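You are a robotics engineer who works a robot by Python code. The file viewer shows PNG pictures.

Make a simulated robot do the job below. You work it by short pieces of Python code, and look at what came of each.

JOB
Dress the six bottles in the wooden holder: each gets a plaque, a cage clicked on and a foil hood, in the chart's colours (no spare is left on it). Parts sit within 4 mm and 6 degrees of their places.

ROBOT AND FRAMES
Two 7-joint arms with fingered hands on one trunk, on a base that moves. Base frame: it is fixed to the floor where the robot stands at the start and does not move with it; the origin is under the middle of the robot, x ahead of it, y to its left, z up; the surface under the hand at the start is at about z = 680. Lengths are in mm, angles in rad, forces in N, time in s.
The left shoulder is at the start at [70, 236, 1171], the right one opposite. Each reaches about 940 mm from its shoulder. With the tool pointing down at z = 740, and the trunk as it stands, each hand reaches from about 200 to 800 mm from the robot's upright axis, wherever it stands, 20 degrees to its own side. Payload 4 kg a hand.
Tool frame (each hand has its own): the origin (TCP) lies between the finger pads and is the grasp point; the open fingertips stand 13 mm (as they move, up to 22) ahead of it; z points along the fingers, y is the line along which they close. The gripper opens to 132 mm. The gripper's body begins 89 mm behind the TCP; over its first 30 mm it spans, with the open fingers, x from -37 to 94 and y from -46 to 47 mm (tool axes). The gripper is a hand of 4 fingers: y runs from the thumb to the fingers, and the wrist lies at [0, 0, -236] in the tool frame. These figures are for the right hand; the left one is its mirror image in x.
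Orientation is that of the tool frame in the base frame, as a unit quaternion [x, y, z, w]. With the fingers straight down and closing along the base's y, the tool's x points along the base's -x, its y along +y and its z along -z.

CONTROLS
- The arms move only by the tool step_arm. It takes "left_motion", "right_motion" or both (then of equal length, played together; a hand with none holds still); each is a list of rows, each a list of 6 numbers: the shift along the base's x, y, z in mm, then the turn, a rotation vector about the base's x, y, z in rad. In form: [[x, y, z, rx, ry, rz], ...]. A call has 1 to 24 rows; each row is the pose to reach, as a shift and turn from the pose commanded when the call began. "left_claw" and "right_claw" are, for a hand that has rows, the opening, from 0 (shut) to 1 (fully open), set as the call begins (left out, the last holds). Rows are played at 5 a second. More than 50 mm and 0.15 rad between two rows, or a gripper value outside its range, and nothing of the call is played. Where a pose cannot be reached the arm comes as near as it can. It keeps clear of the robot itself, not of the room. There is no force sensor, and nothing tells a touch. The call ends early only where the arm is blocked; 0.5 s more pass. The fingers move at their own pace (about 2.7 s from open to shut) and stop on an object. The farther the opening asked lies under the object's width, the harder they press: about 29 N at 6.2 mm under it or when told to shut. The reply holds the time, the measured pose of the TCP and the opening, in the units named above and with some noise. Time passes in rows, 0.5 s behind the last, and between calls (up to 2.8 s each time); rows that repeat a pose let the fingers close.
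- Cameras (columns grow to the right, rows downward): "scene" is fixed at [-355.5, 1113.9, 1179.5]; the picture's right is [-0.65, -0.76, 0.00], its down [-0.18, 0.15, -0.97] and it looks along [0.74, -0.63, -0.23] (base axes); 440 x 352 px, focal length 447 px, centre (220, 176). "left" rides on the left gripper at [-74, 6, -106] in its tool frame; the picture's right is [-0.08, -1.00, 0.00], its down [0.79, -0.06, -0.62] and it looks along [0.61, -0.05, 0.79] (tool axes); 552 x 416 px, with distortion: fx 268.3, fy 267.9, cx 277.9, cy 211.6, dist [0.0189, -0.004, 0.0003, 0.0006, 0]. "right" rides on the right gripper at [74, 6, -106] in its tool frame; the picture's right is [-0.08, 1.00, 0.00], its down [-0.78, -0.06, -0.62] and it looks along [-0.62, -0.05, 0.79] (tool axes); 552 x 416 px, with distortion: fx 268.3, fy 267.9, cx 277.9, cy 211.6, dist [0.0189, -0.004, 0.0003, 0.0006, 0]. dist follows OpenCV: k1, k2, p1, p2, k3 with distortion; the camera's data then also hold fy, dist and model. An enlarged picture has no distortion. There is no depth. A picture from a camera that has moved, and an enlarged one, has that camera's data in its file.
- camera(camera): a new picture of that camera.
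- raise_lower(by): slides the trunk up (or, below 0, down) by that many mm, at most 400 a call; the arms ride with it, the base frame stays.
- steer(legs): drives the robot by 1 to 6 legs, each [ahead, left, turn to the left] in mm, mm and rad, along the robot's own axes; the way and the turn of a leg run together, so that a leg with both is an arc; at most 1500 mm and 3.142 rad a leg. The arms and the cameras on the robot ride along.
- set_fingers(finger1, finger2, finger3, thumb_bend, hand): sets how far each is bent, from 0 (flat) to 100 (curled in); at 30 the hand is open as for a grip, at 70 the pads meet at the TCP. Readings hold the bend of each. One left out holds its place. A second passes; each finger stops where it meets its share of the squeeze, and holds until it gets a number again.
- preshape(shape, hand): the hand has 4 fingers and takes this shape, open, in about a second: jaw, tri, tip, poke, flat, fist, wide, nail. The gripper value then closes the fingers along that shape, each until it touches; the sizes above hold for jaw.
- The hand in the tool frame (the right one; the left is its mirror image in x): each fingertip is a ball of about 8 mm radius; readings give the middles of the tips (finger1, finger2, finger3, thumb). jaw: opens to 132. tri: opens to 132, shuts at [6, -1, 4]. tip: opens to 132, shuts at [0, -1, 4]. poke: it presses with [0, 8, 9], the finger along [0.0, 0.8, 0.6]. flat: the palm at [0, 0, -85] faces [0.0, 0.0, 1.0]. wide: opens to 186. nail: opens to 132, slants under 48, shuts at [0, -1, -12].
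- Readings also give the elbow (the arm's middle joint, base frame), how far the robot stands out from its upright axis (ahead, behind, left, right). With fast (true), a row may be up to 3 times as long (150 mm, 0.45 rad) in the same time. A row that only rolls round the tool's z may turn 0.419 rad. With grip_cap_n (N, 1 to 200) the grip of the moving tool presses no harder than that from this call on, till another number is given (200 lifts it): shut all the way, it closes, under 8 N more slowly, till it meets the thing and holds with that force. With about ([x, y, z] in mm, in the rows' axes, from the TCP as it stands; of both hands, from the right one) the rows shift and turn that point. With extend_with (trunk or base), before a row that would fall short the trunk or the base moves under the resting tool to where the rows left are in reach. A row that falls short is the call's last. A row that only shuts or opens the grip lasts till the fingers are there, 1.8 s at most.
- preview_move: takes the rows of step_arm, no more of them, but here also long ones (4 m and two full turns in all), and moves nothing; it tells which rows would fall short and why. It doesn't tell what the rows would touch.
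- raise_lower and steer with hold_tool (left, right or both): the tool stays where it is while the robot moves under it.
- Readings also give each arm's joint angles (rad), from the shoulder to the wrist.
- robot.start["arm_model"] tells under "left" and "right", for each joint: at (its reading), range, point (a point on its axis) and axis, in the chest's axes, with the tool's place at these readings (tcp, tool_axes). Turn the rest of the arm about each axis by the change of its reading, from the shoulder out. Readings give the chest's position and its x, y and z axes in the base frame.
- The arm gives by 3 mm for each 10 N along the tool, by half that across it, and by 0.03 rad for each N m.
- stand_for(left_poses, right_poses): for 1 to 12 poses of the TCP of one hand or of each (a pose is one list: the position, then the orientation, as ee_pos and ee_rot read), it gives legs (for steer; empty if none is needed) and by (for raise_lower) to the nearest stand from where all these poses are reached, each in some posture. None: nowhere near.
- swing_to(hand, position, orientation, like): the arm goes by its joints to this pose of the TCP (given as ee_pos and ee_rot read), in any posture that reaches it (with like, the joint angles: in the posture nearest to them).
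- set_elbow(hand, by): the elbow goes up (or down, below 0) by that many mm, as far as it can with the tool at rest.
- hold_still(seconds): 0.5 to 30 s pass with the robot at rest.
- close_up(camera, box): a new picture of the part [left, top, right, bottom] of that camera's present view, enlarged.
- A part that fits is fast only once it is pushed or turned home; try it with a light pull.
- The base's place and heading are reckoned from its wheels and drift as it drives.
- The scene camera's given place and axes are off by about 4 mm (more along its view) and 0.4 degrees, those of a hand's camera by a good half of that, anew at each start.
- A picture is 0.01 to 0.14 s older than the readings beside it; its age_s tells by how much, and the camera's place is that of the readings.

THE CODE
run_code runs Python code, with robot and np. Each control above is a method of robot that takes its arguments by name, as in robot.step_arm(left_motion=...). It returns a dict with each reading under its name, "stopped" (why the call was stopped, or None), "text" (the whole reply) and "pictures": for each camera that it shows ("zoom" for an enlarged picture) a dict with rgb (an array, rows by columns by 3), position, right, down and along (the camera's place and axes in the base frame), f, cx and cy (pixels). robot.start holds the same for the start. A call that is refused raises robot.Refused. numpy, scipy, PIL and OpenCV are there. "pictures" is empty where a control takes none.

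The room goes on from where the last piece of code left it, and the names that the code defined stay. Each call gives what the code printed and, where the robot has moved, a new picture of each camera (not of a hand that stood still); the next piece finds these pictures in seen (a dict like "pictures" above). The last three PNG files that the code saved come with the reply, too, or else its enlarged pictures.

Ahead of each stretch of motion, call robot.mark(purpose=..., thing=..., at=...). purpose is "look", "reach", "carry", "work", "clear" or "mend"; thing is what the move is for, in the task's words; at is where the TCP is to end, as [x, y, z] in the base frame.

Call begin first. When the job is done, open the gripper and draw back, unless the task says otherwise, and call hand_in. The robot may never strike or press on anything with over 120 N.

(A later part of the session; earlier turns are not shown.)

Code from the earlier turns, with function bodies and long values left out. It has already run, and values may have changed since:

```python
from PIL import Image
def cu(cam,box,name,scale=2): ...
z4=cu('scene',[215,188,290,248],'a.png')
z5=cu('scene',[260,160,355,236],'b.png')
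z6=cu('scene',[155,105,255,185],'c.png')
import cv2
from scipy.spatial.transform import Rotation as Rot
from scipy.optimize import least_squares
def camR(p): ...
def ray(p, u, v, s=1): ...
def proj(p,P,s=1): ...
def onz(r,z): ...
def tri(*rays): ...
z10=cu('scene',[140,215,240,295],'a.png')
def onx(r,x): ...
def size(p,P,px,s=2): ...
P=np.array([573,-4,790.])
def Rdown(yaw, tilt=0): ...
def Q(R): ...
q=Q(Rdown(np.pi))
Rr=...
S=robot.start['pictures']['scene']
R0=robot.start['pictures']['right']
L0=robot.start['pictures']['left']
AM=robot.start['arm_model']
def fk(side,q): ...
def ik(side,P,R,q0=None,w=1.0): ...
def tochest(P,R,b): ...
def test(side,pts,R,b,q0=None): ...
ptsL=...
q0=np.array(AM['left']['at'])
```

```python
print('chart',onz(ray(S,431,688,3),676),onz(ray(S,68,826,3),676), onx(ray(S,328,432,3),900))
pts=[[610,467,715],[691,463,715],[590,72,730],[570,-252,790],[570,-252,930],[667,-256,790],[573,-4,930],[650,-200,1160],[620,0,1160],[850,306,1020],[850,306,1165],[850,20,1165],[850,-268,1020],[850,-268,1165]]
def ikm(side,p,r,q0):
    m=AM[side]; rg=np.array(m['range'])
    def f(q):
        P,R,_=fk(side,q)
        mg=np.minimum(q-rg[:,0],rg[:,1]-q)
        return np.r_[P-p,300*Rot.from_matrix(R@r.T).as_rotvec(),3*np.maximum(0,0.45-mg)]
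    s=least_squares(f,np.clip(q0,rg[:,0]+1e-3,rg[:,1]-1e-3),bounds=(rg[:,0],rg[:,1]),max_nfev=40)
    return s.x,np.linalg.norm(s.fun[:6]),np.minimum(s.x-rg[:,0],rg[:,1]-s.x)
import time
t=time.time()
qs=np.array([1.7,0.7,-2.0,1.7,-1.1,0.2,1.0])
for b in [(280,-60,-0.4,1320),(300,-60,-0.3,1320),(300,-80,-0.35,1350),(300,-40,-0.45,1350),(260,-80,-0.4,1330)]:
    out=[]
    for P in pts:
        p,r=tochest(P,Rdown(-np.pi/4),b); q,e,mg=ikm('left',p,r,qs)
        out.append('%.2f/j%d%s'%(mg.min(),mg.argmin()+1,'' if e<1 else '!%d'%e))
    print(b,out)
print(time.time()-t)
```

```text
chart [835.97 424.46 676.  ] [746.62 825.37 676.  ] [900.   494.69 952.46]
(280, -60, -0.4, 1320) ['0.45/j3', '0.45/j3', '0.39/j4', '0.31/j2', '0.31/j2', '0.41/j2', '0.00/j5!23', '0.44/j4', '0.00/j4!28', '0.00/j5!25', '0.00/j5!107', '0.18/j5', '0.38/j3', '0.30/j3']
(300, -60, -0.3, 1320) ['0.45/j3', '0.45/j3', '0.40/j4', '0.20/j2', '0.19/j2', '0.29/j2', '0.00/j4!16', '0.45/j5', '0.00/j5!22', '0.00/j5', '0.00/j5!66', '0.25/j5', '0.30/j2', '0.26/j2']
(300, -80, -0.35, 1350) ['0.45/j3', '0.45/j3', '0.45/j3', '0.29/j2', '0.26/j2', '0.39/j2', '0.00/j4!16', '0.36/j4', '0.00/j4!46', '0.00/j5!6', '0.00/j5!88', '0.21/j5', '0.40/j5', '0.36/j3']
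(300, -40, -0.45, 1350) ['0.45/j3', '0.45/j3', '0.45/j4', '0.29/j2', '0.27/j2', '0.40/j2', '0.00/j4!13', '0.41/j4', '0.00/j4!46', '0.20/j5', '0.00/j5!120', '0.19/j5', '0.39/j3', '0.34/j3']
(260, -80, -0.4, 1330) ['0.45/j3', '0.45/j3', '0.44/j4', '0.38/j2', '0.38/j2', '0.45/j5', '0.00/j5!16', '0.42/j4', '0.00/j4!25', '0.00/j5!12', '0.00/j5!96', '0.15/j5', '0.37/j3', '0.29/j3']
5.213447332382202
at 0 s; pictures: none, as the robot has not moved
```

```python
ph={'plq':[[610,467,715],[691,463,715],[602,287,715],[690,400,1000],[740,300,1070],[850,306,1020],[850,306,1070],[850,78,1070],[850,-268,1020],[850,-268,1070]],
    'cage':[[590,72,725],[678,203,725],[640,130,950],[740,200,1100],[850,306,1010],[850,306,1100],[850,78,1100],[850,-268,1010],[850,-268,1100]],
    'hood':[[570,-252,785],[570,-252,930],[667,-256,785],[573,-4,785],[600,-4,930],[740,100,1150],[850,306,1010],[850,306,1150],[850,78,1150],[850,-268,1010],[850,-268,1150]]}
def ev(b,pts,yaw=-np.pi/4,side='left'):
    out=[]
    for P in pts:
        p,r=tochest(P,Rdown(yaw),b); q,e,mg=ikm(side,p,r,qs)
        out.append('%.2f/j%d%s'%(mg.min(),mg.argmin()+1,'' if e<1 else '!%d'%e))
    return ' '.join(out)
for st in [(280,-60,-0.35),(270,-40,-0.4),(290,-90,-0.25)]:
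    for k,hs in [('plq',(1330,1380)),('cage',(1380,1430)),('hood',(1420,1455))]:
        for h in hs:
            print(st,k,h,ev((*st,h),ph[k]))
```

```text
(280, -60, -0.35) plq 1330 0.45/j3 0.45/j3 0.45/j3 0.38/j4 0.00/j5!92 0.00/j5 0.00/j5!24 0.20/j5 0.36/j2 0.35/j5
(280, -60, -0.35) plq 1380 0.45/j3 0.45/j3 0.45/j3 0.40/j5 0.30/j4 0.09/j5 0.00/j5 0.25/j5 0.35/j2 0.36/j2
(280, -60, -0.35) cage 1380 0.45/j3 0.55/j3 0.05/j4 0.00/j5!12 0.12/j5 0.00/j5!13 0.22/j5 0.35/j2 0.36/j2
(280, -60, -0.35) cage 1430 0.47/j3 0.84/j3 0.17/j4 0.00/j5 0.28/j5 0.01/j5 0.26/j5 0.33/j2 0.36/j2
(280, -60, -0.35) hood 1420 0.32/j2 0.26/j2 0.35/j2 0.45/j3 0.22/j4 0.14/j5 0.25/j5 0.00/j5!18 0.21/j5 0.34/j2 0.36/j2
(280, -60, -0.35) hood 1455 0.32/j2 0.27/j2 0.29/j2 0.45/j3 0.32/j4 0.17/j5 0.35/j5 0.00/j5 0.24/j5 0.32/j2 0.36/j2
(270, -40, -0.4) plq 1330 0.45/j3 0.45/j3 0.45/j3 0.35/j4 0.00/j5!98 0.00/j5!5 0.00/j5!33 0.19/j5 0.36/j5 0.35/j3
(270, -40, -0.4) plq 1380 0.45/j3 0.45/j3 0.45/j3 0.41/j4 0.28/j4 0.08/j5 0.00/j5!5 0.24/j5 0.36/j2 0.36/j5
(270, -40, -0.4) cage 1380 0.45/j3 0.55/j3 0.05/j4 0.00/j5!16 0.11/j5 0.00/j5!22 0.21/j5 0.36/j2 0.35/j5
(270, -40, -0.4) cage 1430 0.48/j3 0.81/j3 0.17/j4 0.00/j5 0.27/j5 0.00/j5 0.26/j5 0.34/j2 0.36/j5
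(270, -40, -0.4) hood 1420 0.32/j2 0.28/j2 0.34/j2 0.45/j3 0.24/j4 0.13/j5 0.24/j5 0.00/j5!28 0.20/j5 0.34/j2 0.35/j5
(270, -40, -0.4) hood 1455 0.31/j2 0.28/j2 0.28/j2 0.45/j3 0.33/j4 0.16/j5 0.35/j5 0.00/j5!8 0.23/j5 0.32/j2 0.36/j5
(290, -90, -0.25) plq 1330 0.45/j3 0.45/j3 0.45/j3 0.39/j5 0.00/j5!67 0.03/j5 0.00/j5 0.24/j5 0.30/j2 0.30/j2
(290, -90, -0.25) plq 1380 0.45/j3 0.45/j3 0.46/j3 0.36/j5 0.35/j5 0.15/j5 0.03/j5 0.27/j5 0.30/j2 0.30/j2
(290, -90, -0.25) cage 1380 0.45/j3 0.64/j3 0.08/j4 0.00/j5 0.18/j5 0.00/j5 0.25/j5 0.30/j2 0.31/j2
(290, -90, -0.25) cage 1430 0.48/j3 0.85/j3 0.19/j4 0.04/j5 0.30/j5 0.08/j5 0.29/j5 0.28/j2 0.30/j2
(290, -90, -0.25) hood 1420 0.30/j2 0.22/j2 0.32/j2 0.45/j3 0.22/j4 0.18/j5 0.28/j5 0.00/j5 0.24/j5 0.28/j2 0.30/j2
(290, -90, -0.25) hood 1455 0.30/j2 0.23/j2 0.30/j2 0.45/j3 0.31/j4 0.20/j5 0.37/j5 0.02/j5 0.27/j5 0.27/j2 0.30/j2
at 0 s; pictures: none, as the robot has not moved
```

```python
z13=cu('scene',[300,0,440,160],'a.png')
print('side table corner',tri(ray(R0,132,695,2),ray(S,962,430,3)))
print('side leg feet',onz(ray(R0,200,70,2),0),onz(ray(S,1265,975,3),0),onz(ray(S,972,842,3),0))
print('wall',onz(ray(S,400,1045,3),0),onz(ray(S,940,828,3),0))
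for st in [(290,-90,-0.25),(280,-80,-0.27),(295,-70,-0.27)]:
    print(st,ev((*st,1385),ph['plq']))
    print(st,ev((*st,1450),[[570,-252,770],[570,-252,900],[667,-256,770],[573,-4,900],[740,100,1120],[850,306,1120],[850,-268,1120],[850,-268,990]]))
```

```text
a.png (352, 440, 3) {'f': 983.5, 'cx': -44.0, 'cy': 387.2}
side table corner (array([1103.03, -842.3 ,  779.37]), [8.903281979997937, 8.903281979997857])
side leg feet [ 475.91 -860.35    0.  ] [ 466.81 -832.34    0.  ] [1043.98 -851.5     0.  ]
wall [1187.61  296.7     0.  ] [1120.5  -852.28    0.  ]
(290, -90, -0.25) 0.45/j3 0.45/j3 0.47/j3 0.34/j5 0.23/j5 0.16/j5 0.04/j5 0.28/j5 0.30/j2 0.30/j2
(290, -90, -0.25) 0.29/j2 0.24/j2 0.26/j2 0.34/j4 0.23/j5 0.08/j5 0.30/j2 0.26/j2
(280, -80, -0.27) 0.45/j3 0.45/j3 0.47/j3 0.34/j5 0.29/j5 0.17/j5 0.04/j5 0.28/j5 0.28/j2 0.29/j2
(280, -80, -0.27) 0.29/j2 0.25/j2 0.25/j2 0.36/j4 0.23/j5 0.08/j5 0.29/j2 0.24/j2
(295, -70, -0.27) 0.45/j3 0.45/j3 0.46/j3 0.36/j5 0.27/j5 0.15/j5 0.03/j5 0.28/j5 0.27/j2 0.28/j2
(295, -70, -0.27) 0.25/j2 0.21/j2 0.22/j2 0.35/j4 0.20/j4 0.06/j5 0.27/j2 0.22/j2
at 0 s; pictures: a.png
```

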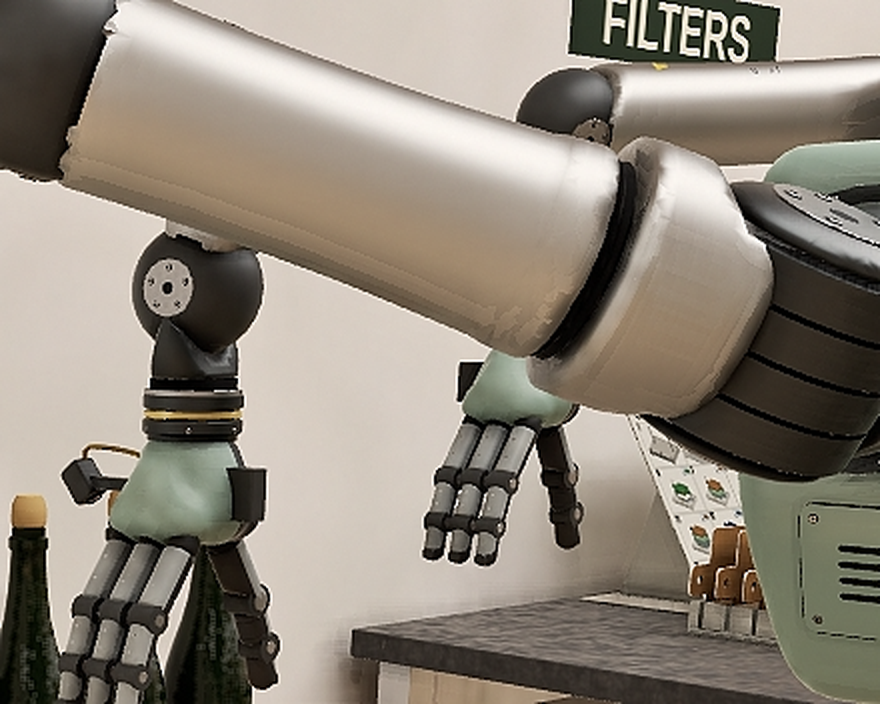

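```python
LOG=[]
def show(r,keys=('time_s','left_ee_pos','left_ee_rot','left_opening','left_bend','left_fingertips','left_joint angles','chest position','robot x, y, heading','stopped')):
    global ST
    ST=r
    for k in keys:
        if k in r: print(k,r[k])
robot.mark(purpose='reach',thing='red plaque on the tray',at=[690,463,720])
r=robot.raise_lower(by=215); show(r)
r=robot.steer(legs=[[299.7,-53.3,-0.25]]); show(r); print(r['text'])
```

```text
time_s 3.2
left_ee_pos [439.4, 206.5, 1169.4]
left_ee_rot [0.0, 1.0, 0.0, -0.001]
left_opening 131.5
left_bend [30.0, 30.0, 30.0, 30.0]
left_fingertips [[-23.0, 73.8, 5.4], [-0.2, 74.1, 5.0], [23.2, 73.5, 5.7], [-0.1, -75.9, 4.0]]
left_joint angles [2.054, 0.794, -1.831, 2.161, -1.461, 0.326, -1.801]
chest position [4.9, -1.0, 1384.4]
robot x, y, heading [-1.1, -0.9, 0.002]
stopped None
time_s 6.1
left_ee_pos [765.4, 0.6, 1168.7]
left_ee_rot [0.122, 0.993, 0.0, -0.001]
left_opening 131.5
left_bend [30.0, 30.0, 30.0, 30.0]
left_fingertips [[-23.0, 73.8, 5.4], [-0.2, 74.1, 5.0], [23.2, 73.5, 5.7], [-0.1, -75.9, 4.0]]
left_joint angles [2.054, 0.794, -1.831, 2.159, -1.461, 0.328, -1.801]
chest position [294.0, -94.0, 1384.0]
robot x, y, heading [287.7, -91.8, -0.249]
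stopped None
time_s: 6.1
left_ee_pos: [765.4, 0.6, 1168.7]
left_ee_rot: [0.122, 0.993, 0.0, -0.001]
left_opening: 131.5
left_shape: jaw
left_bend: [30.0, 30.0, 30.0, 30.0]
left_fingertips: [[-23.0, 73.8, 5.4], [-0.2, 74.1, 5.0], [23.2, 73.5, 5.7], [-0.1, -75.9, 4.0]]
left_joint angles: [2.054, 0.794, -1.831, 2.159, -1.461, 0.328, -1.801]
left_elbow: [700.4, 279.8, 1501.1]
right_ee_pos: [716.7, -452.7, 1220.5]
right_ee_rot: [0.123, 0.992, 0.0, -0.002]
right_opening: 132.1
right_shape: jaw
right_bend: [30.0, 30.0, 30.0, 30.0]
right_fingertips: [[23.3, 73.8, 5.0], [-0.1, 74.0, 5.2], [-22.6, 74.3, 5.0], [-0.1, -75.1, 4.4]]
right_joint angles: [2.231, 0.749, -2.005, 1.883, -1.466, 0.457, 1.052]
right_elbow: [463.9, -603.5, 1541.1]
trunk travel left (down, up): [-864.0, 76.0]
robot x, y, heading: [287.7, -91.8, -0.249]
stands out: [558.0, 288.0, 535.0, 531.0]
chest position: [294.0, -94.0, 1384.0]
chest axes: [[0.9698, -0.2437, -0.0044], [0.2437, 0.9698, 0.0002], [0.0043, -0.0013, 1.0]]
at 6 s; pictures: scene, right, left
```

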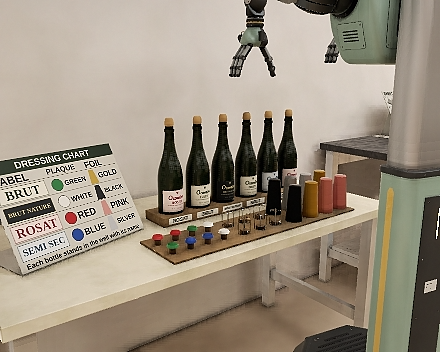

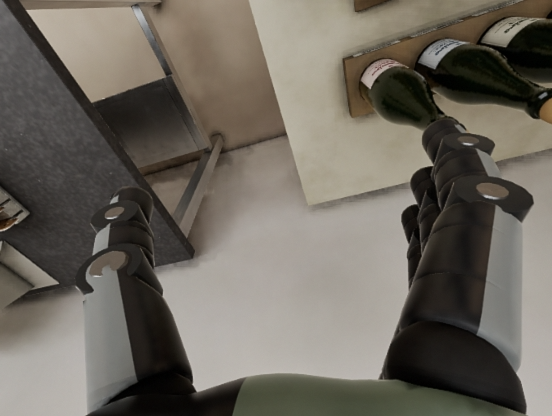

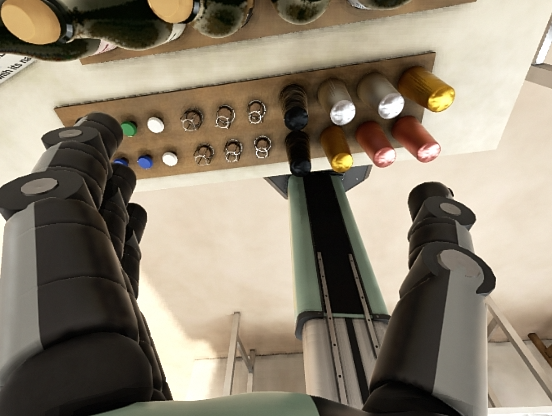

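```python
V={}
def cu(cam,box,name=None,scale=2,key=None):
    r=robot.close_up(camera=cam,box=[int(round(b)) for b in box])
    p=r['pictures']['zoom']; p['cam']=cam
    for k in ('left_ee_pos','left_ee_rot','left_fingertips'):
        p[k]=r.get(k,ST.get(k))
    if name:
        im=Image.fromarray(p['rgb']); im.resize((im.width*scale,im.height*scale),Image.LANCZOS).save(name)
    if key: V[key]=p
    return p
print({k:v for k,v in seen['left'].items() if k!='rgb'})
p=cu('left',[100,100,200,175],'a.png',key='L1a'); print({k:v for k,v in p.items() if k!='rgb'})
p=cu('left',[180,95,280,170],'b.png',key='L1b'); print({k:v for k,v in p.items() if k!='rgb'})
p=cu('left',[275,45,460,180],'c.png',key='L1c'); print({k:v for k,v in p.items() if k!='rgb'})
```

```text
{'position': array([ 838.3,  -12.7, 1275.5]), 'right': array([-0.17, -0.99, -0.  ]), 'down': array([-0.77,  0.13,  0.62]), 'along': array([-0.61,  0.1 , -0.79]), 'f': 268.3, 'cx': 277.9, 'cy': 211.6, 'fy': 267.9, 'dist': array([ 0.02, -0.  ,  0.  ,  0.  ,  0.  ]), 'model': 'radial', 'age_s': 0.139}
{'position': array([ 838.3,  -12.7, 1275.5]), 'right': array([-0.17, -0.99, -0.  ]), 'down': array([-0.77,  0.13,  0.62]), 'along': array([-0.61,  0.1 , -0.79]), 'f': 1494.3, 'cx': 984.4, 'cy': 620.1, 'age_s': 0.139, 'cam': 'left', 'left_ee_pos': [765.4, 0.6, 1168.7], 'left_ee_rot': [0.122, 0.993, 0.0, -0.001], 'left_fingertips': [[-23.0, 73.8, 5.4], [-0.2, 74.1, 5.0], [23.2, 73.5, 5.7], [-0.1, -75.9, 4.0]]}
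{'position': array([ 838.3,  -12.7, 1275.5]), 'right': array([-0.17, -0.99, -0.  ]), 'down': array([-0.77,  0.13,  0.62]), 'along': array([-0.61,  0.1 , -0.79]), 'f': 1483.6, 'cx': 540.3, 'cy': 645.4, 'age_s': 0.139, 'cam': 'left', 'left_ee_pos': [765.4, 0.6, 1168.7], 'left_ee_rot': [0.122, 0.993, 0.0, -0.001], 'left_fingertips': [[-23.0, 73.8, 5.4], [-0.2, 74.1, 5.0], [23.2, 73.5, 5.7], [-0.1, -75.9, 4.0]]}
{'position': array([ 838.3,  -12.7, 1275.5]), 'right': array([-0.17, -0.99, -0.  ]), 'down': array([-0.77,  0.13,  0.62]), 'along': array([-0.61,  0.1 , -0.79]), 'f': 807.5, 'cx': 8.7, 'cy': 505.4, 'age_s': 0.139, 'cam': 'left', 'left_ee_pos': [765.4, 0.6, 1168.7], 'left_ee_rot': [0.122, 0.993, 0.0, -0.001], 'left_fingertips': [[-23.0, 73.8, 5.4], [-0.2, 74.1, 5.0], [23.2, 73.5, 5.7], [-0.1, -75.9, 4.0]]}
at 6 s; pictures: a.png, b.png, c.png
```

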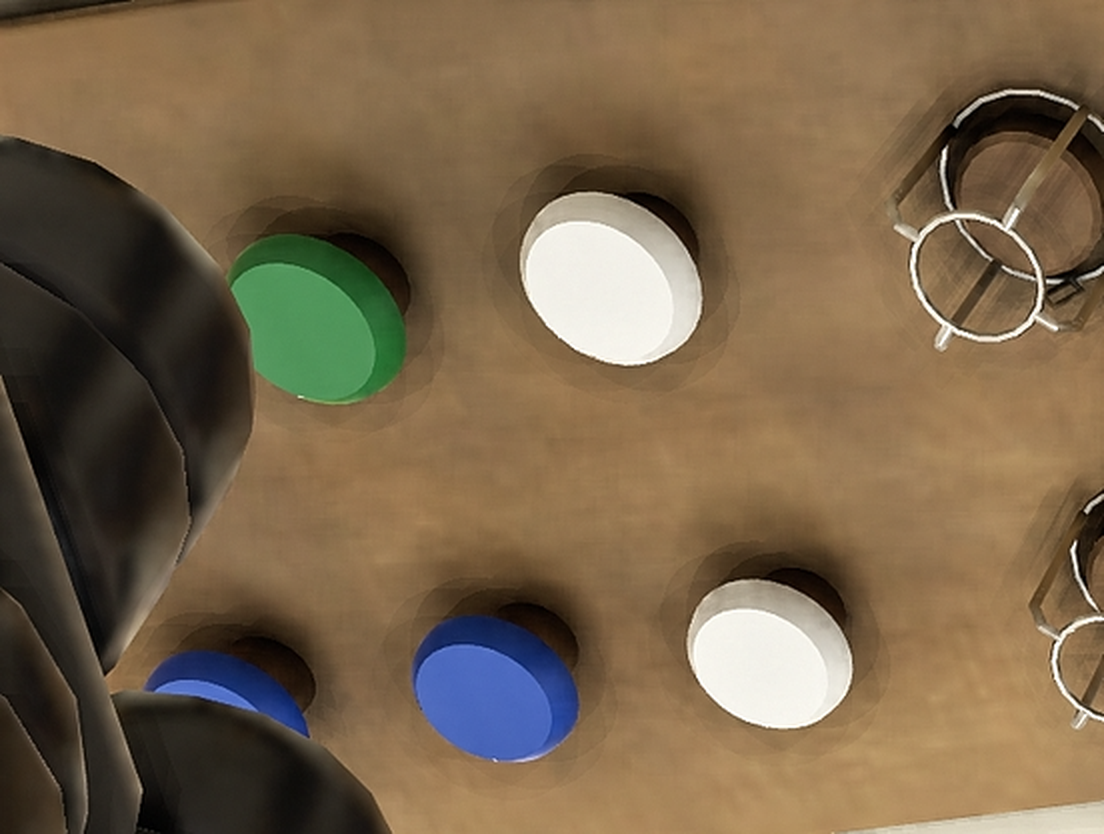

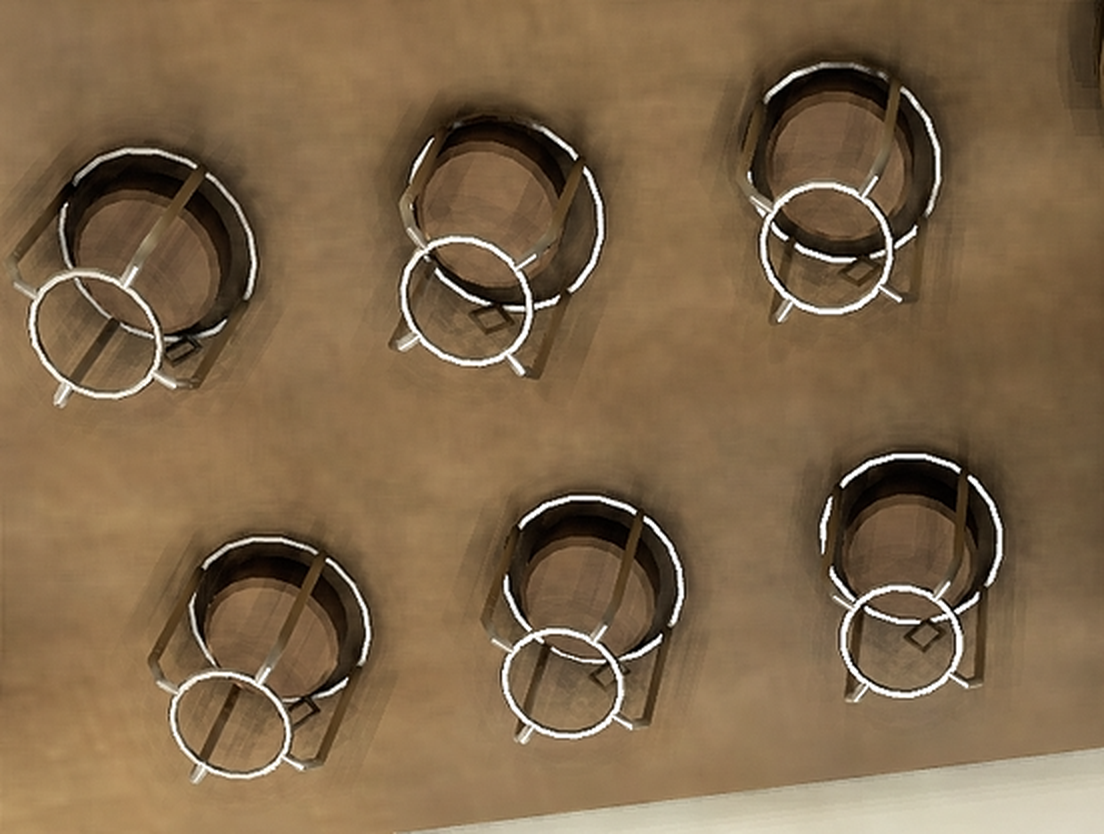

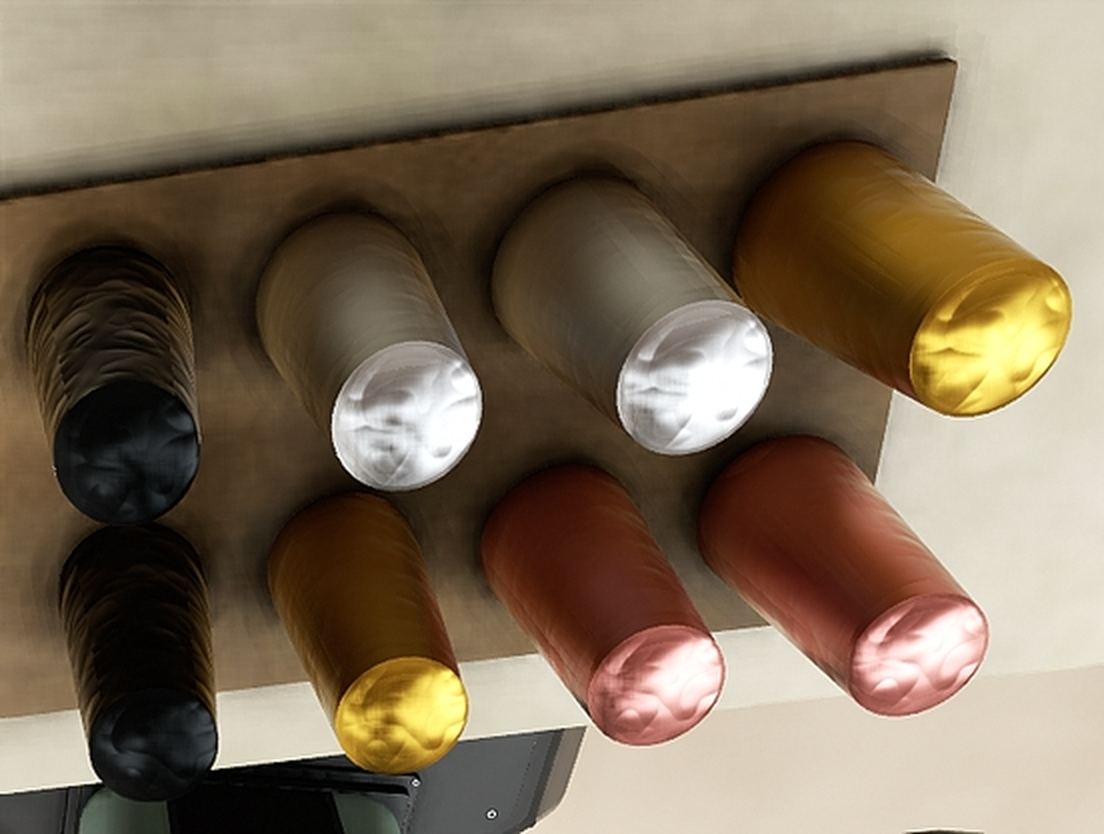

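```python
p=cu('left',[0,0,200,150],'a.png',key='L1d')
p=cu('scene',[160,100,234,159],'b.png',key='S1a')
p=cu('scene',[228,95,302,154],'c.png',key='S1b')
```

```text
at 6 s; pictures: a.png, b.png, c.png
```

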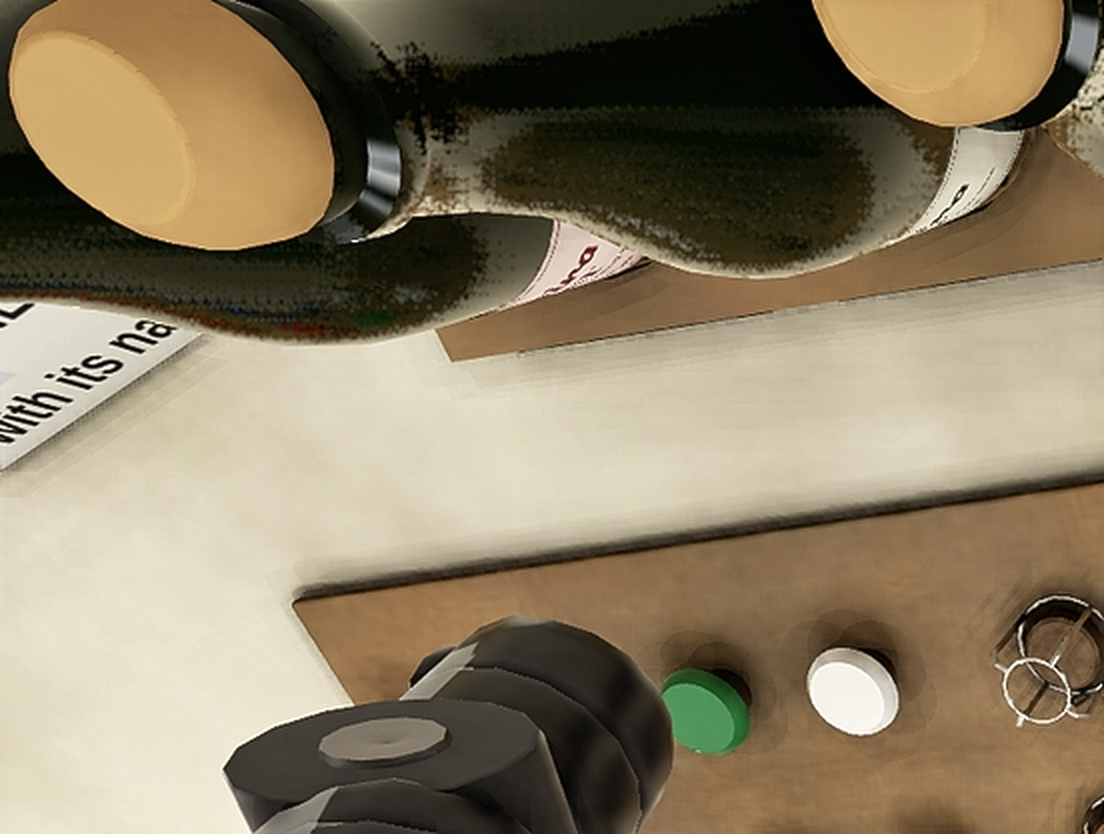

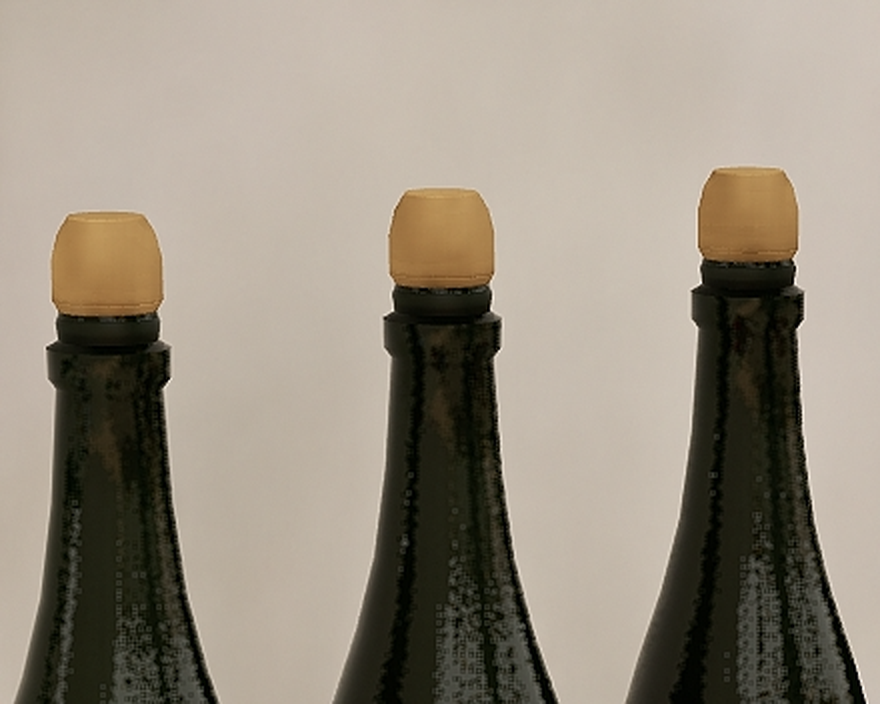

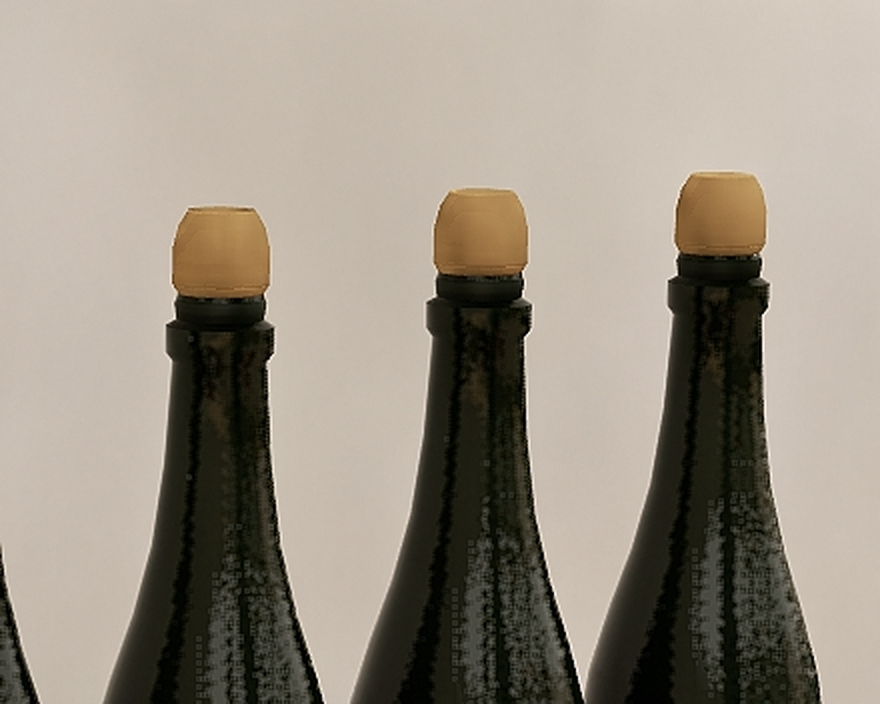

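```python
OBS={ # name: [(pic,u,v)] in 2x pictures
'w2':[(V['L1a'],598,293),(z10,598,72)],
'w1':[(V['L1a'],757,668),(z10,739,133)],
'b2':[(V['L1a'],484,702),(z10,597,171)],
'g2':[(V['L1a'],303,330),(z10,459,106)],
'cB1':[(V['L1b'],96,334),(z4,151,279)],
'cB2':[(V['L1b'],467,301),(z4,348,235)],
'cB3':[(V['L1b'],826,248),(z4,521,192)],
'cF1':[(V['L1b'],231,725),(z4,345,351)],
'cF2':[(V['L1b'],563,683),(z4,535,301)],
'cF3':[(V['L1b'],901,641),(z4,714,257)],
'cB1b':[(V['L1b'],159,244),(z4,152,443)],
'cF1b':[(V['L1b'],281,619),(z4,343,524)],
'cF2b':[(V['L1b'],594,578),(z4,531,470)],
'cF3b':[(V['L1b'],912,539),(z4,710,421)],
'hk2':[(V['L1c'],127,452),(z5,135,188)],
'hs1':[(V['L1c'],407,416),(z5,283,158)],
'hs2':[(V['L1c'],695,377),(z5,421,130)],
'hg2':[(V['L1c'],991,337),(z5,552,103)],
'hk1':[(V['L1c'],153,745),(z5,326,239)],
'hg1':[(V['L1c'],402,715),(z5,475,207)],
'hp1':[(V['L1c'],657,685),(z5,614,175)],
'hp2':[(V['L1c'],920,655),(z5,745,147)],
'k2':[(V['L1d'],101,127),(V['S1a'],442,192)],
'trayBL':[(V['L1d'],293,603),(z10,-3,234)],
}
for n,o in OBS.items():
    P,e=tri(*[ray(p,u,v,2) for p,u,v in o]); print(n,P,np.round(e,1))
```

```text
w2 [673.55 286.82 708.76] [2.6 2.6]
w1 [593.37 289.56 709.57] [2.9 2.9]
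b2 [595.54 349.6  709.97] [2.9 2.9]
g2 [676.23 346.47 709.24] [2.4 2.4]
cB1 [671.29 205.46 729.56] [3.2 3.2]
cB2 [666.05 135.54 729.37] [3.6 3.6]
cB3 [664.63  67.78 729.14] [3.8 3.8]
cF1 [590.69 207.97 730.75] [3.6 3.6]
cF2 [588.69 138.97 730.55] [3.8 3.8]
cF3 [586.29  70.3  729.67] [4.2 4.2]
cB1b [671.58 204.94 681.87] [2.9 2.9]
cF1b [590.86 207.87 682.49] [3.4 3.4]
cF2b [588.9  138.91 682.05] [3.7 3.7]
cF3b [586.19  70.19 681.35] [4. 4.]
hk2 [672.82 -13.63 799.22] [4.1 4.1]
hs1 [669.96 -94.85 799.16] [4.5 4.5]
hs2 [ 667.63 -175.91  798.97] [5. 5.]
hg2 [ 665.08 -256.84  798.96] [5.1 5.1]
hk1 [575.92  -9.71 800.21] [4.5 4.5]
hg1 [573.36 -91.06 799.63] [4.8 4.8]
hp1 [ 570.95 -172.01  799.85] [5.1 5.1]
hp2 [ 568.14 -253.17  799.47] [5.7 5.7]
k2 [ 857.07  187.02 1020.73] [0. 0.]
trayBL [736.47 495.1  682.04] [2. 2.]
at 6 s; pictures: none, as the robot has not moved
```

```python
def meas(r=None):
    r=r or ST
    return np.array(r['left_ee_pos'],float),Rot.from_quat(r['left_ee_rot']).as_matrix()
CMD={'P':meas()[0],'R':meas()[1]}
def rounded(W,rad):
    W=[np.array(w,float) for w in W]; out=[W[0]]
    rads=rad if hasattr(rad,'__len__') else [rad]*(len(W)-2)
    for i in range(1,len(W)-1):
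        a,b,c=W[i-1],W[i],W[i+1]
        la,lc=np.linalg.norm(a-b),np.linalg.norm(c-b)
        ra=min(rads[i-1],la*(0.5 if i>1 else 0.95)); rc=min(rads[i-1],lc*(0.5 if i<len(W)-2 else 0.95))
        p0=b+(a-b)/la*ra; p2=b+(c-b)/lc*rc
        for t in np.linspace(0,1,15): out.append((1-t)**2*p0+2*t*(1-t)*b+t*t*p2)
    out.append(W[-1]); return np.array(out)
def plan(W,R1=None,vmax=45,v0=14,v1=8,acc=14,rad=60,rotspan=(0,1),nmin=1):
    """absolute poses along waypoints W (from the commanded pose); steps in mm a row"""
    C=rounded([CMD['P']]+list(W),rad)
    s=np.r_[0,np.cumsum(np.linalg.norm(np.diff(C,axis=0),axis=1))]; L=s[-1]
    R0=CMD['R']; R1=R0 if R1 is None else R1
    rv=Rot.from_matrix(R1@R0.T).as_rotvec(); ang=np.linalg.norm(rv)
    n=max(nmin,int(np.ceil(ang/0.145/(rotspan[1]-rotspan[0]))),1)
    while True:
        i=np.arange(n); st=np.minimum(vmax,np.minimum(v0+acc*i,v1+acc*(n-1-i))).astype(float)
        if st.sum()>=L-1e-6: break
        n+=1
    ss=np.cumsum(st)/st.sum()*L
    P=np.stack([np.interp(ss,s,C[:,k]) for k in range(3)],1)
    fr=np.clip((np.arange(1,n+1)/n-rotspan[0])/(rotspan[1]-rotspan[0]),0,1)
    return [(P[i],Rot.from_rotvec(rv*fr[i]).as_matrix()@R0) for i in range(n)]
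def rows(poses):
    return [[float(x) for x in np.r_[P-CMD['P'],Rot.from_matrix(R@CMD['R'].T).as_rotvec()]] for P,R in poses]
def preview(poses):
    step=int(np.ceil(len(poses)/24)); ps=poses[::-1][::step][::-1]
    return robot.preview_move(left_motion=rows(ps))['text']
def play(poses,claw=None,cap=None,quiet=False):
    global ST
    k=int(np.ceil(len(poses)/24)); n=int(np.ceil(len(poses)/k))
    for j in range(0,len(poses),n):
        ch=poses[j:j+n]; kw={}
        if claw is not None and j==0: kw['left_claw']=float(claw)
        if cap is not None and j==0: kw['grip_cap_n']=cap
        r=robot.step_arm(left_motion=rows(ch),**kw); ST=r
        CMD['P'],CMD['R']=ch[-1][0].copy(),ch[-1][1].copy()
        P,R=meas(r); d=P-CMD['P']; a=Rot.from_matrix(R@CMD['R'].T).as_rotvec()
        LOG.append((r['time_s'],CMD['P'].copy(),P,a,r['left_opening']))
        if not quiet: print('t',r['time_s'],'n',len(ch),'pos',P,'d',d,'dang(mrad)',a*1000,'open',r['left_opening'],'stop',r['stopped'])
        if r['stopped'] or np.linalg.norm(d)>25:
            print(r['text']); raise RuntimeError('move fell short')
    return r
# cage leg azimuths
p=V['L1b']
for n,c,legs in [('B1',(96,334),[(137,268),(14,286),(59,403),(177,386)]),('F3',(901,641),[(950,581),(834,598),(851,699),(970,686)]),('B2',(467,301),[(538,256),(412,232),(400,349),(523,375)])]:
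    C=onz(ray(p,*c,2),729); print(n,[round(float(np.degrees(np.arctan2(*(onz(ray(p,*l,2),728)-C)[1::-1]))),1) for l in legs])
RG=Rdown(np.radians(-47))
ps=plan([[690,300,1120],[675,462,880]],RG,rad=150)
print(len(ps)); print(preview(ps))
```

```text
B1 [-48.8, 48.0, 133.9, -138.3]
F3 [-48.8, 46.3, 131.5, -137.1]
B2 [-69.8, 25.3, 114.4, -159.0]
18
left hand would fall short: row 7, 8, 9, 10, 11, 12, 13, 14, 15, 16, 17, 18 (row 7: joint 3, 5 at its end (1 is at the shoulder); short by 33.0 mm and 0.122 rad; another posture of the arm reaches the last pose; with extend_with the robot looks for a place from which the rows are in reach)
left fingertips at the last pose, as now bent (base frame): [[604.0, 430.0, 876.0], [619.0, 413.0, 876.0], [635.0, 396.0, 876.0], [729.0, 515.0, 877.0]]
at 6 s; pictures: scene
```

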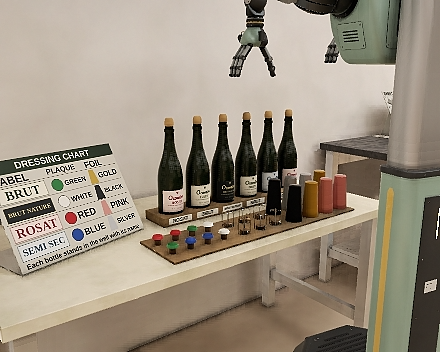

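```python
ps=plan([[700,120,1010],[675,462,870]],RG,rad=150)
print(len(ps)); print(preview(ps))
```

```text
18
every row is in reach
left fingertips at the last pose, as now bent (base frame): [[604.0, 430.0, 866.0], [619.0, 413.0, 866.0], [635.0, 396.0, 866.0], [729.0, 515.0, 867.0]]
at 6 s; pictures: scene
```

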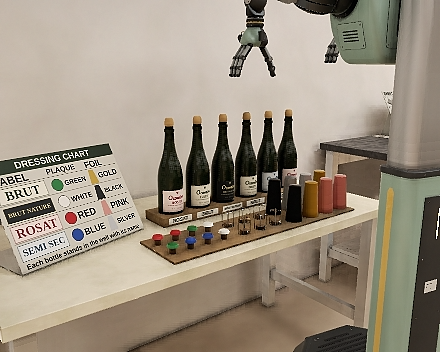

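```python
robot.mark(purpose='reach',thing='red plaque on the tray',at=[681,466,718])
ps=plan([[700,120,1010],[680,466,850]],RG,rad=150)
r=play(ps,claw=0.38); show(r)
```

```text
t 10.3 n 18 pos [680.2 469.8 849.3] d [ 0.2  3.8 -0.7] dang(mrad) [0.8  1.83 1.33] open 50.2 stop None
time_s 10.3
left_ee_pos [680.2, 469.8, 849.3]
left_ee_rot [0.917, -0.398, -0.001, 0.0]
left_opening 50.2
left_bend [55.0, 55.0, 55.0, 55.0]
left_fingertips [[-22.4, 33.0, 4.5], [-0.7, 32.4, 5.5], [23.0, 32.6, 5.5], [-1.4, -34.8, 4.1]]
left_joint angles [1.395, 1.681, -2.211, 1.585, -0.754, 0.007, -0.67]
chest position [291.3, -90.4, 1385.8]
robot x, y, heading [287.7, -91.8, -0.249]
stopped None
at 10 s; pictures: scene, left
```

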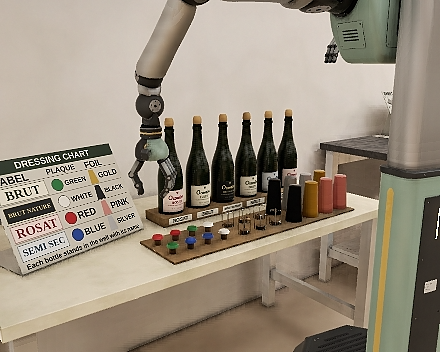

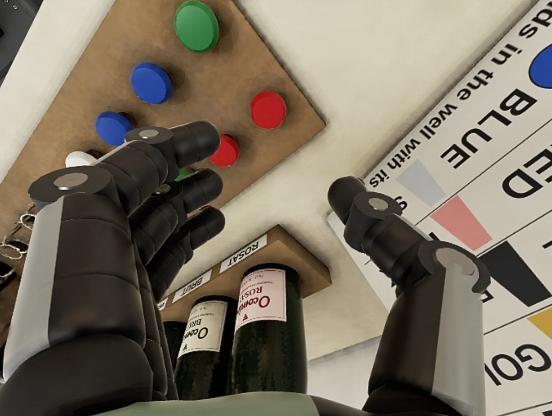

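```python
r=robot.camera(camera='left'); print(r['text']); print(r.keys())
p=cu('left',[205,70,335,170],'a.png',key='L2a'); print(p['position'],seen['left']['position'])
p=cu('left',[80,0,290,155],'b.png',key='L2b')
p=cu('scene',[115,135,189,205],'c.png',key='S2a')
```

```text
taken
dict_keys(['stopped', 'text', 'taken', 'pictures'])
[625.3 516.8 956.1] [625.3 516.8 956.1]
at 10 s; pictures: a.png, b.png, c.png
```

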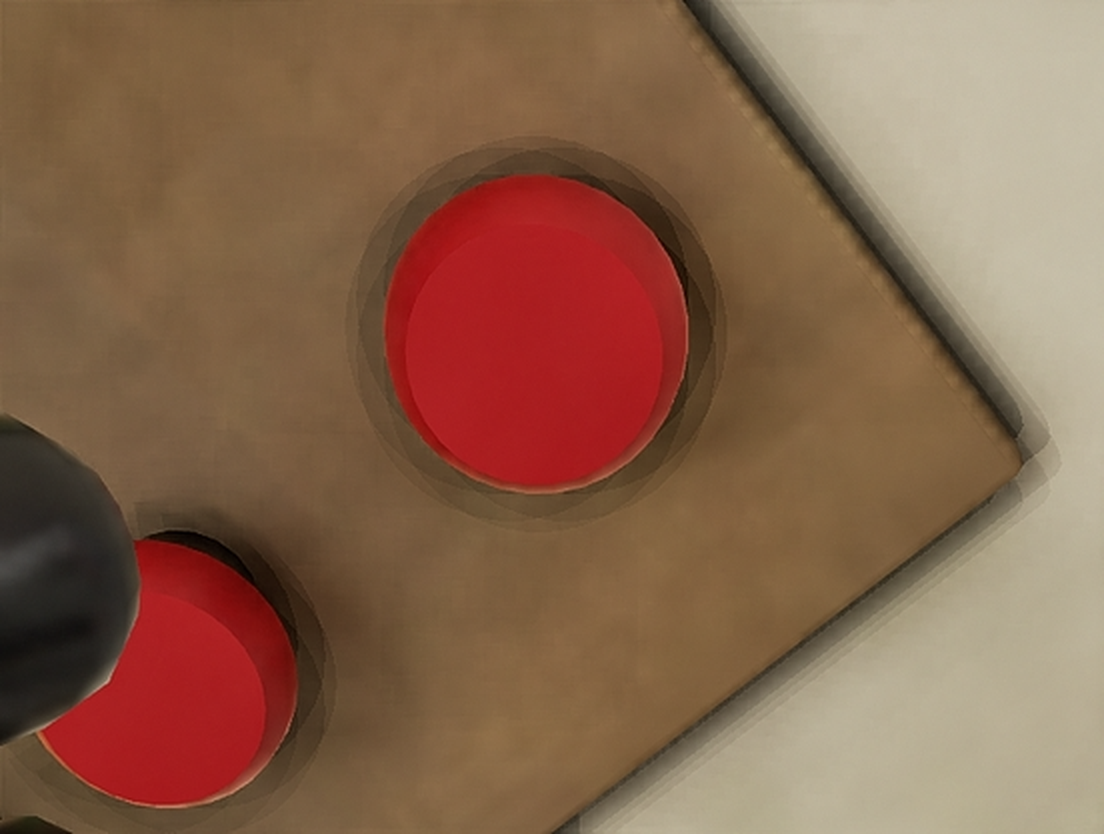

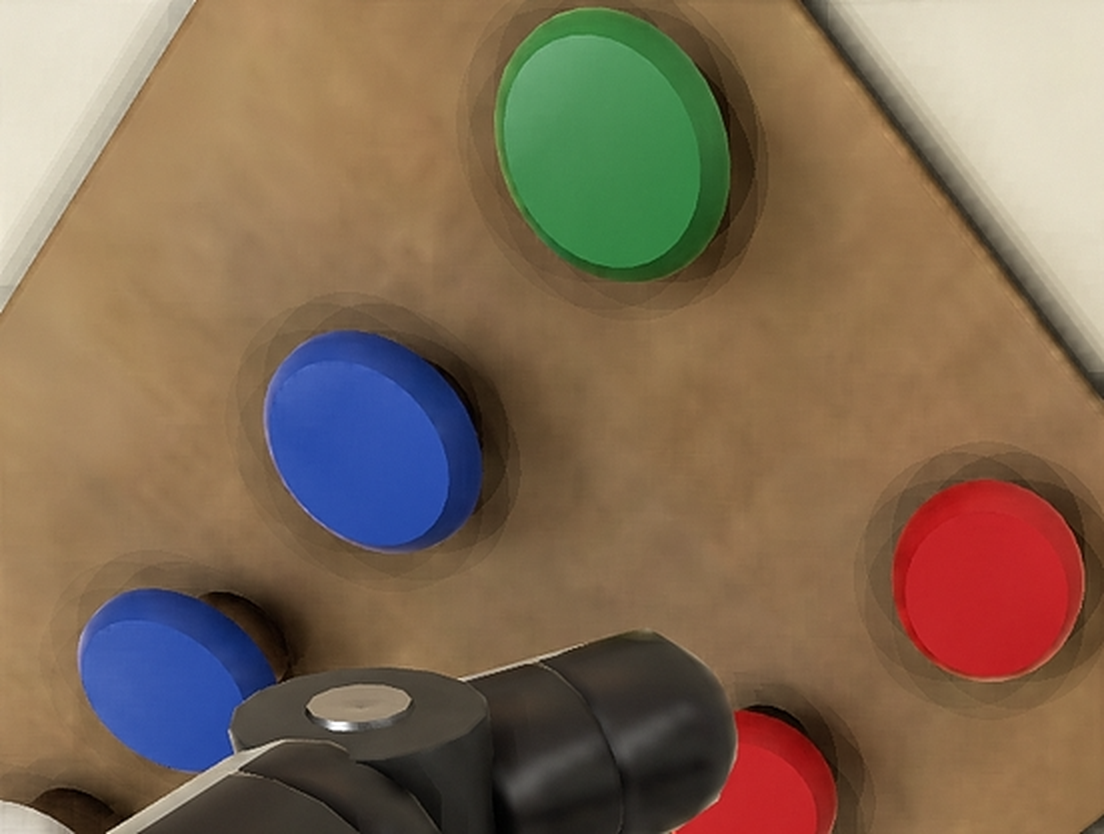

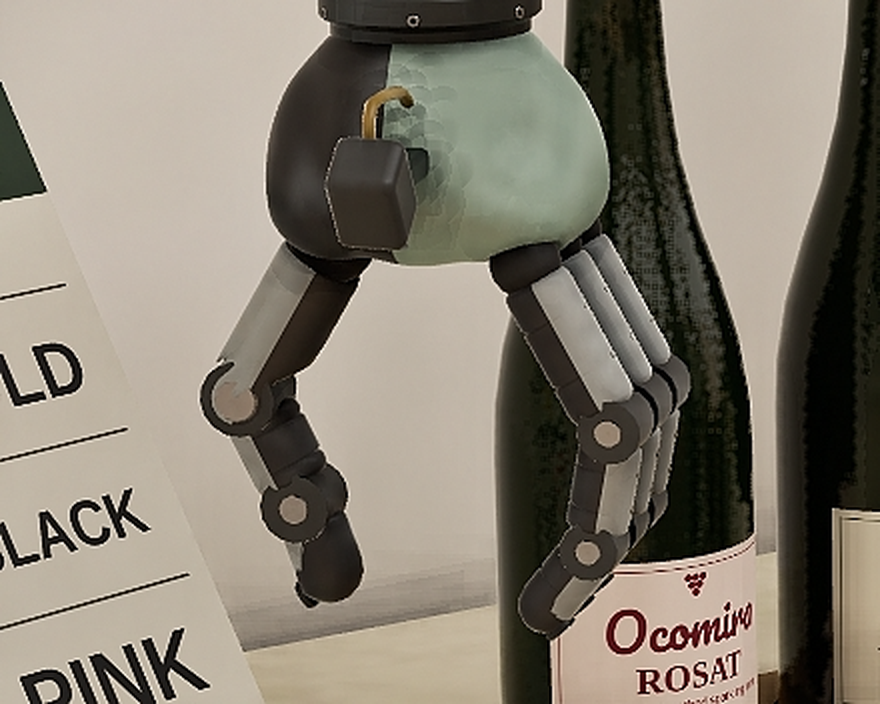

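```python
from scipy.ndimage import map_coordinates, gaussian_filter
def circ(C,r,th,ax=None):
    C=np.array(C,float)
    u=np.stack([np.cos(th),np.sin(th),0*th],1)
    if ax is not None: u=u@ax.T
    return C+r*u
def rays(p,uv):
    uv=np.atleast_2d(uv); x=(uv[:,0]-p['cx'])/p['f']; y=(uv[:,1]-p['cy'])/p.get('fy',p['f'])
    if 'dist' in p:
        K=np.array([[p['f'],0,p['cx']],[0,p['fy'],p['cy']],[0,0,1.]])
        xy=cv2.undistortPoints(uv.reshape(-1,1,2).astype(float),K,np.array(p['dist'],float))[:,0]; x,y=xy[:,0],xy[:,1]
    d=np.stack([x,y,np.ones_like(x)],1)@camR(p)
    return d/np.linalg.norm(d,axis=1)[:,None]
def edges(p,C,r,th,search=4,mode='edge',thr=3.0):
    im=p.setdefault('_f',gaussian_filter(p['rgb'].astype(float),(0.7,0.7,0)))
    a=proj(p,circ(C,r,th)); t=proj(p,circ(C,r,th+0.01))-a
    n=np.stack([t[:,1],-t[:,0]],1); n/=np.linalg.norm(n,axis=1)[:,None]
    s=np.arange(-search,search+0.01,0.25); out=[]
    H,W=im.shape[:2]
    for ai,ni in zip(a,n):
        pts=ai+s[:,None]*ni
        if pts.min()<1.5 or pts[:,0].max()>W-1.5 or pts[:,1].max()>H-1.5: continue
        v=np.stack([map_coordinates(im[...,c],[pts[:,1]-.5,pts[:,0]-.5],order=1) for c in range(3)],1)
        if mode=='edge': g=np.linalg.norm(np.gradient(v,0.25,axis=0),axis=1); g=gaussian_filter(g,1.5)
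        else: g=v.mean(1); g=g-g.min()
        k=int(np.argmax(g))
        if 0<k<len(s)-1 and g[k]>thr: out.append(pts[k])
    return np.array(out).reshape(-1,2)
def fitc(p,uv,z,r=None,C0=None):
    d=rays(p,uv); o=np.array(p['position']); Pt=o+d*((z-o[2])/d[:,2])[:,None]
    c0=Pt[:,:2].mean(0) if C0 is None else np.array(C0[:2])
    if r is None:
        s=least_squares(lambda x:np.linalg.norm(Pt[:,:2]-x[:2],axis=1)-x[2],np.r_[c0,15],loss='cauchy',f_scale=0.2)
        return np.r_[s.x[:2],z],s.x[2],np.median(np.abs(s.fun))
    s=least_squares(lambda x:np.linalg.norm(Pt[:,:2]-x[:2],axis=1)-r,c0,loss='cauchy',f_scale=0.2)
    return np.r_[s.x,z],r,np.median(np.abs(s.fun))
TH=np.linspace(0,2*np.pi,90,endpoint=False)
def track(p,C,r,th=TH,search=(5,3,2),mode='edge',freer=True):
    for s in search:
        uv=edges(p,C,r,th,s,mode); C,r,e=fitc(p,uv,C[2],None if freer else r,C)
    return C,r,e,uv
def overlay(p,items,name,scale=2):
    im=np.array(Image.fromarray(p['rgb']).resize((p['rgb'].shape[1]*scale,p['rgb'].shape[0]*scale),Image.LANCZOS))
    for uv,col in items:
        for u,v in uv: cv2.circle(im,(int(round(u*scale-.5)),int(round(v*scale-.5))),1,col,-1)
    Image.fromarray(im).save(name)
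E={}
for key,n,(u,v) in [('L1a','w2',(598,293)),('L1a','w1',(757,668)),('L1a','b2',(484,702)),('L1a','g2',(303,330)),('L2a','r1',(534,356)),('L2b','g1',(602,151)),('L2b','b1',(358,453)),('L2b','b2',(163,694)),('L2b','r1',(987,594))]:
    p=V[key]; C,r_,e,uv=track(p,onz(ray(p,u,v,2),709),13.3,search=(3,2,2)); E[key,n]=uv
    print(key,n,C,round(r_,2),round(e,3),len(uv))
overlay(V['L2b'],[(uv,(255,255,0)) for (k,n),uv in E.items() if k=='L2b'],'a.png')
print('trayBL',tri(ray(V['L1d'],293,603,2),ray(V['L2a'],1024,466,2)))
```

```text
L1a w2 [672.14 284.2  709.  ] 13.79 0.065 80
L1a w1 [590.94 286.92 709.  ] 13.75 0.061 81
L1a b2 [593.1  347.94 709.  ] 13.71 0.059 85
L1a g2 [674.3  345.18 709.  ] 13.72 0.061 71
L2a r1 [677.18 456.61 709.  ] 13.9 0.028 62
L2b g1 [594.5  459.15 709.  ] 13.91 0.028 85
L2b b1 [592.53 397.03 709.  ] 14.05 0.098 82
L2b b2 [590.57 335.59 709.  ] 13.85 0.088 72
L2b r1 [677.32 456.5  709.  ] 14.02 0.08 74
trayBL (array([734.04, 487.41, 686.23]), [2.713788898388364, 2.7137888983883807])
at 10 s; pictures: a.png
```

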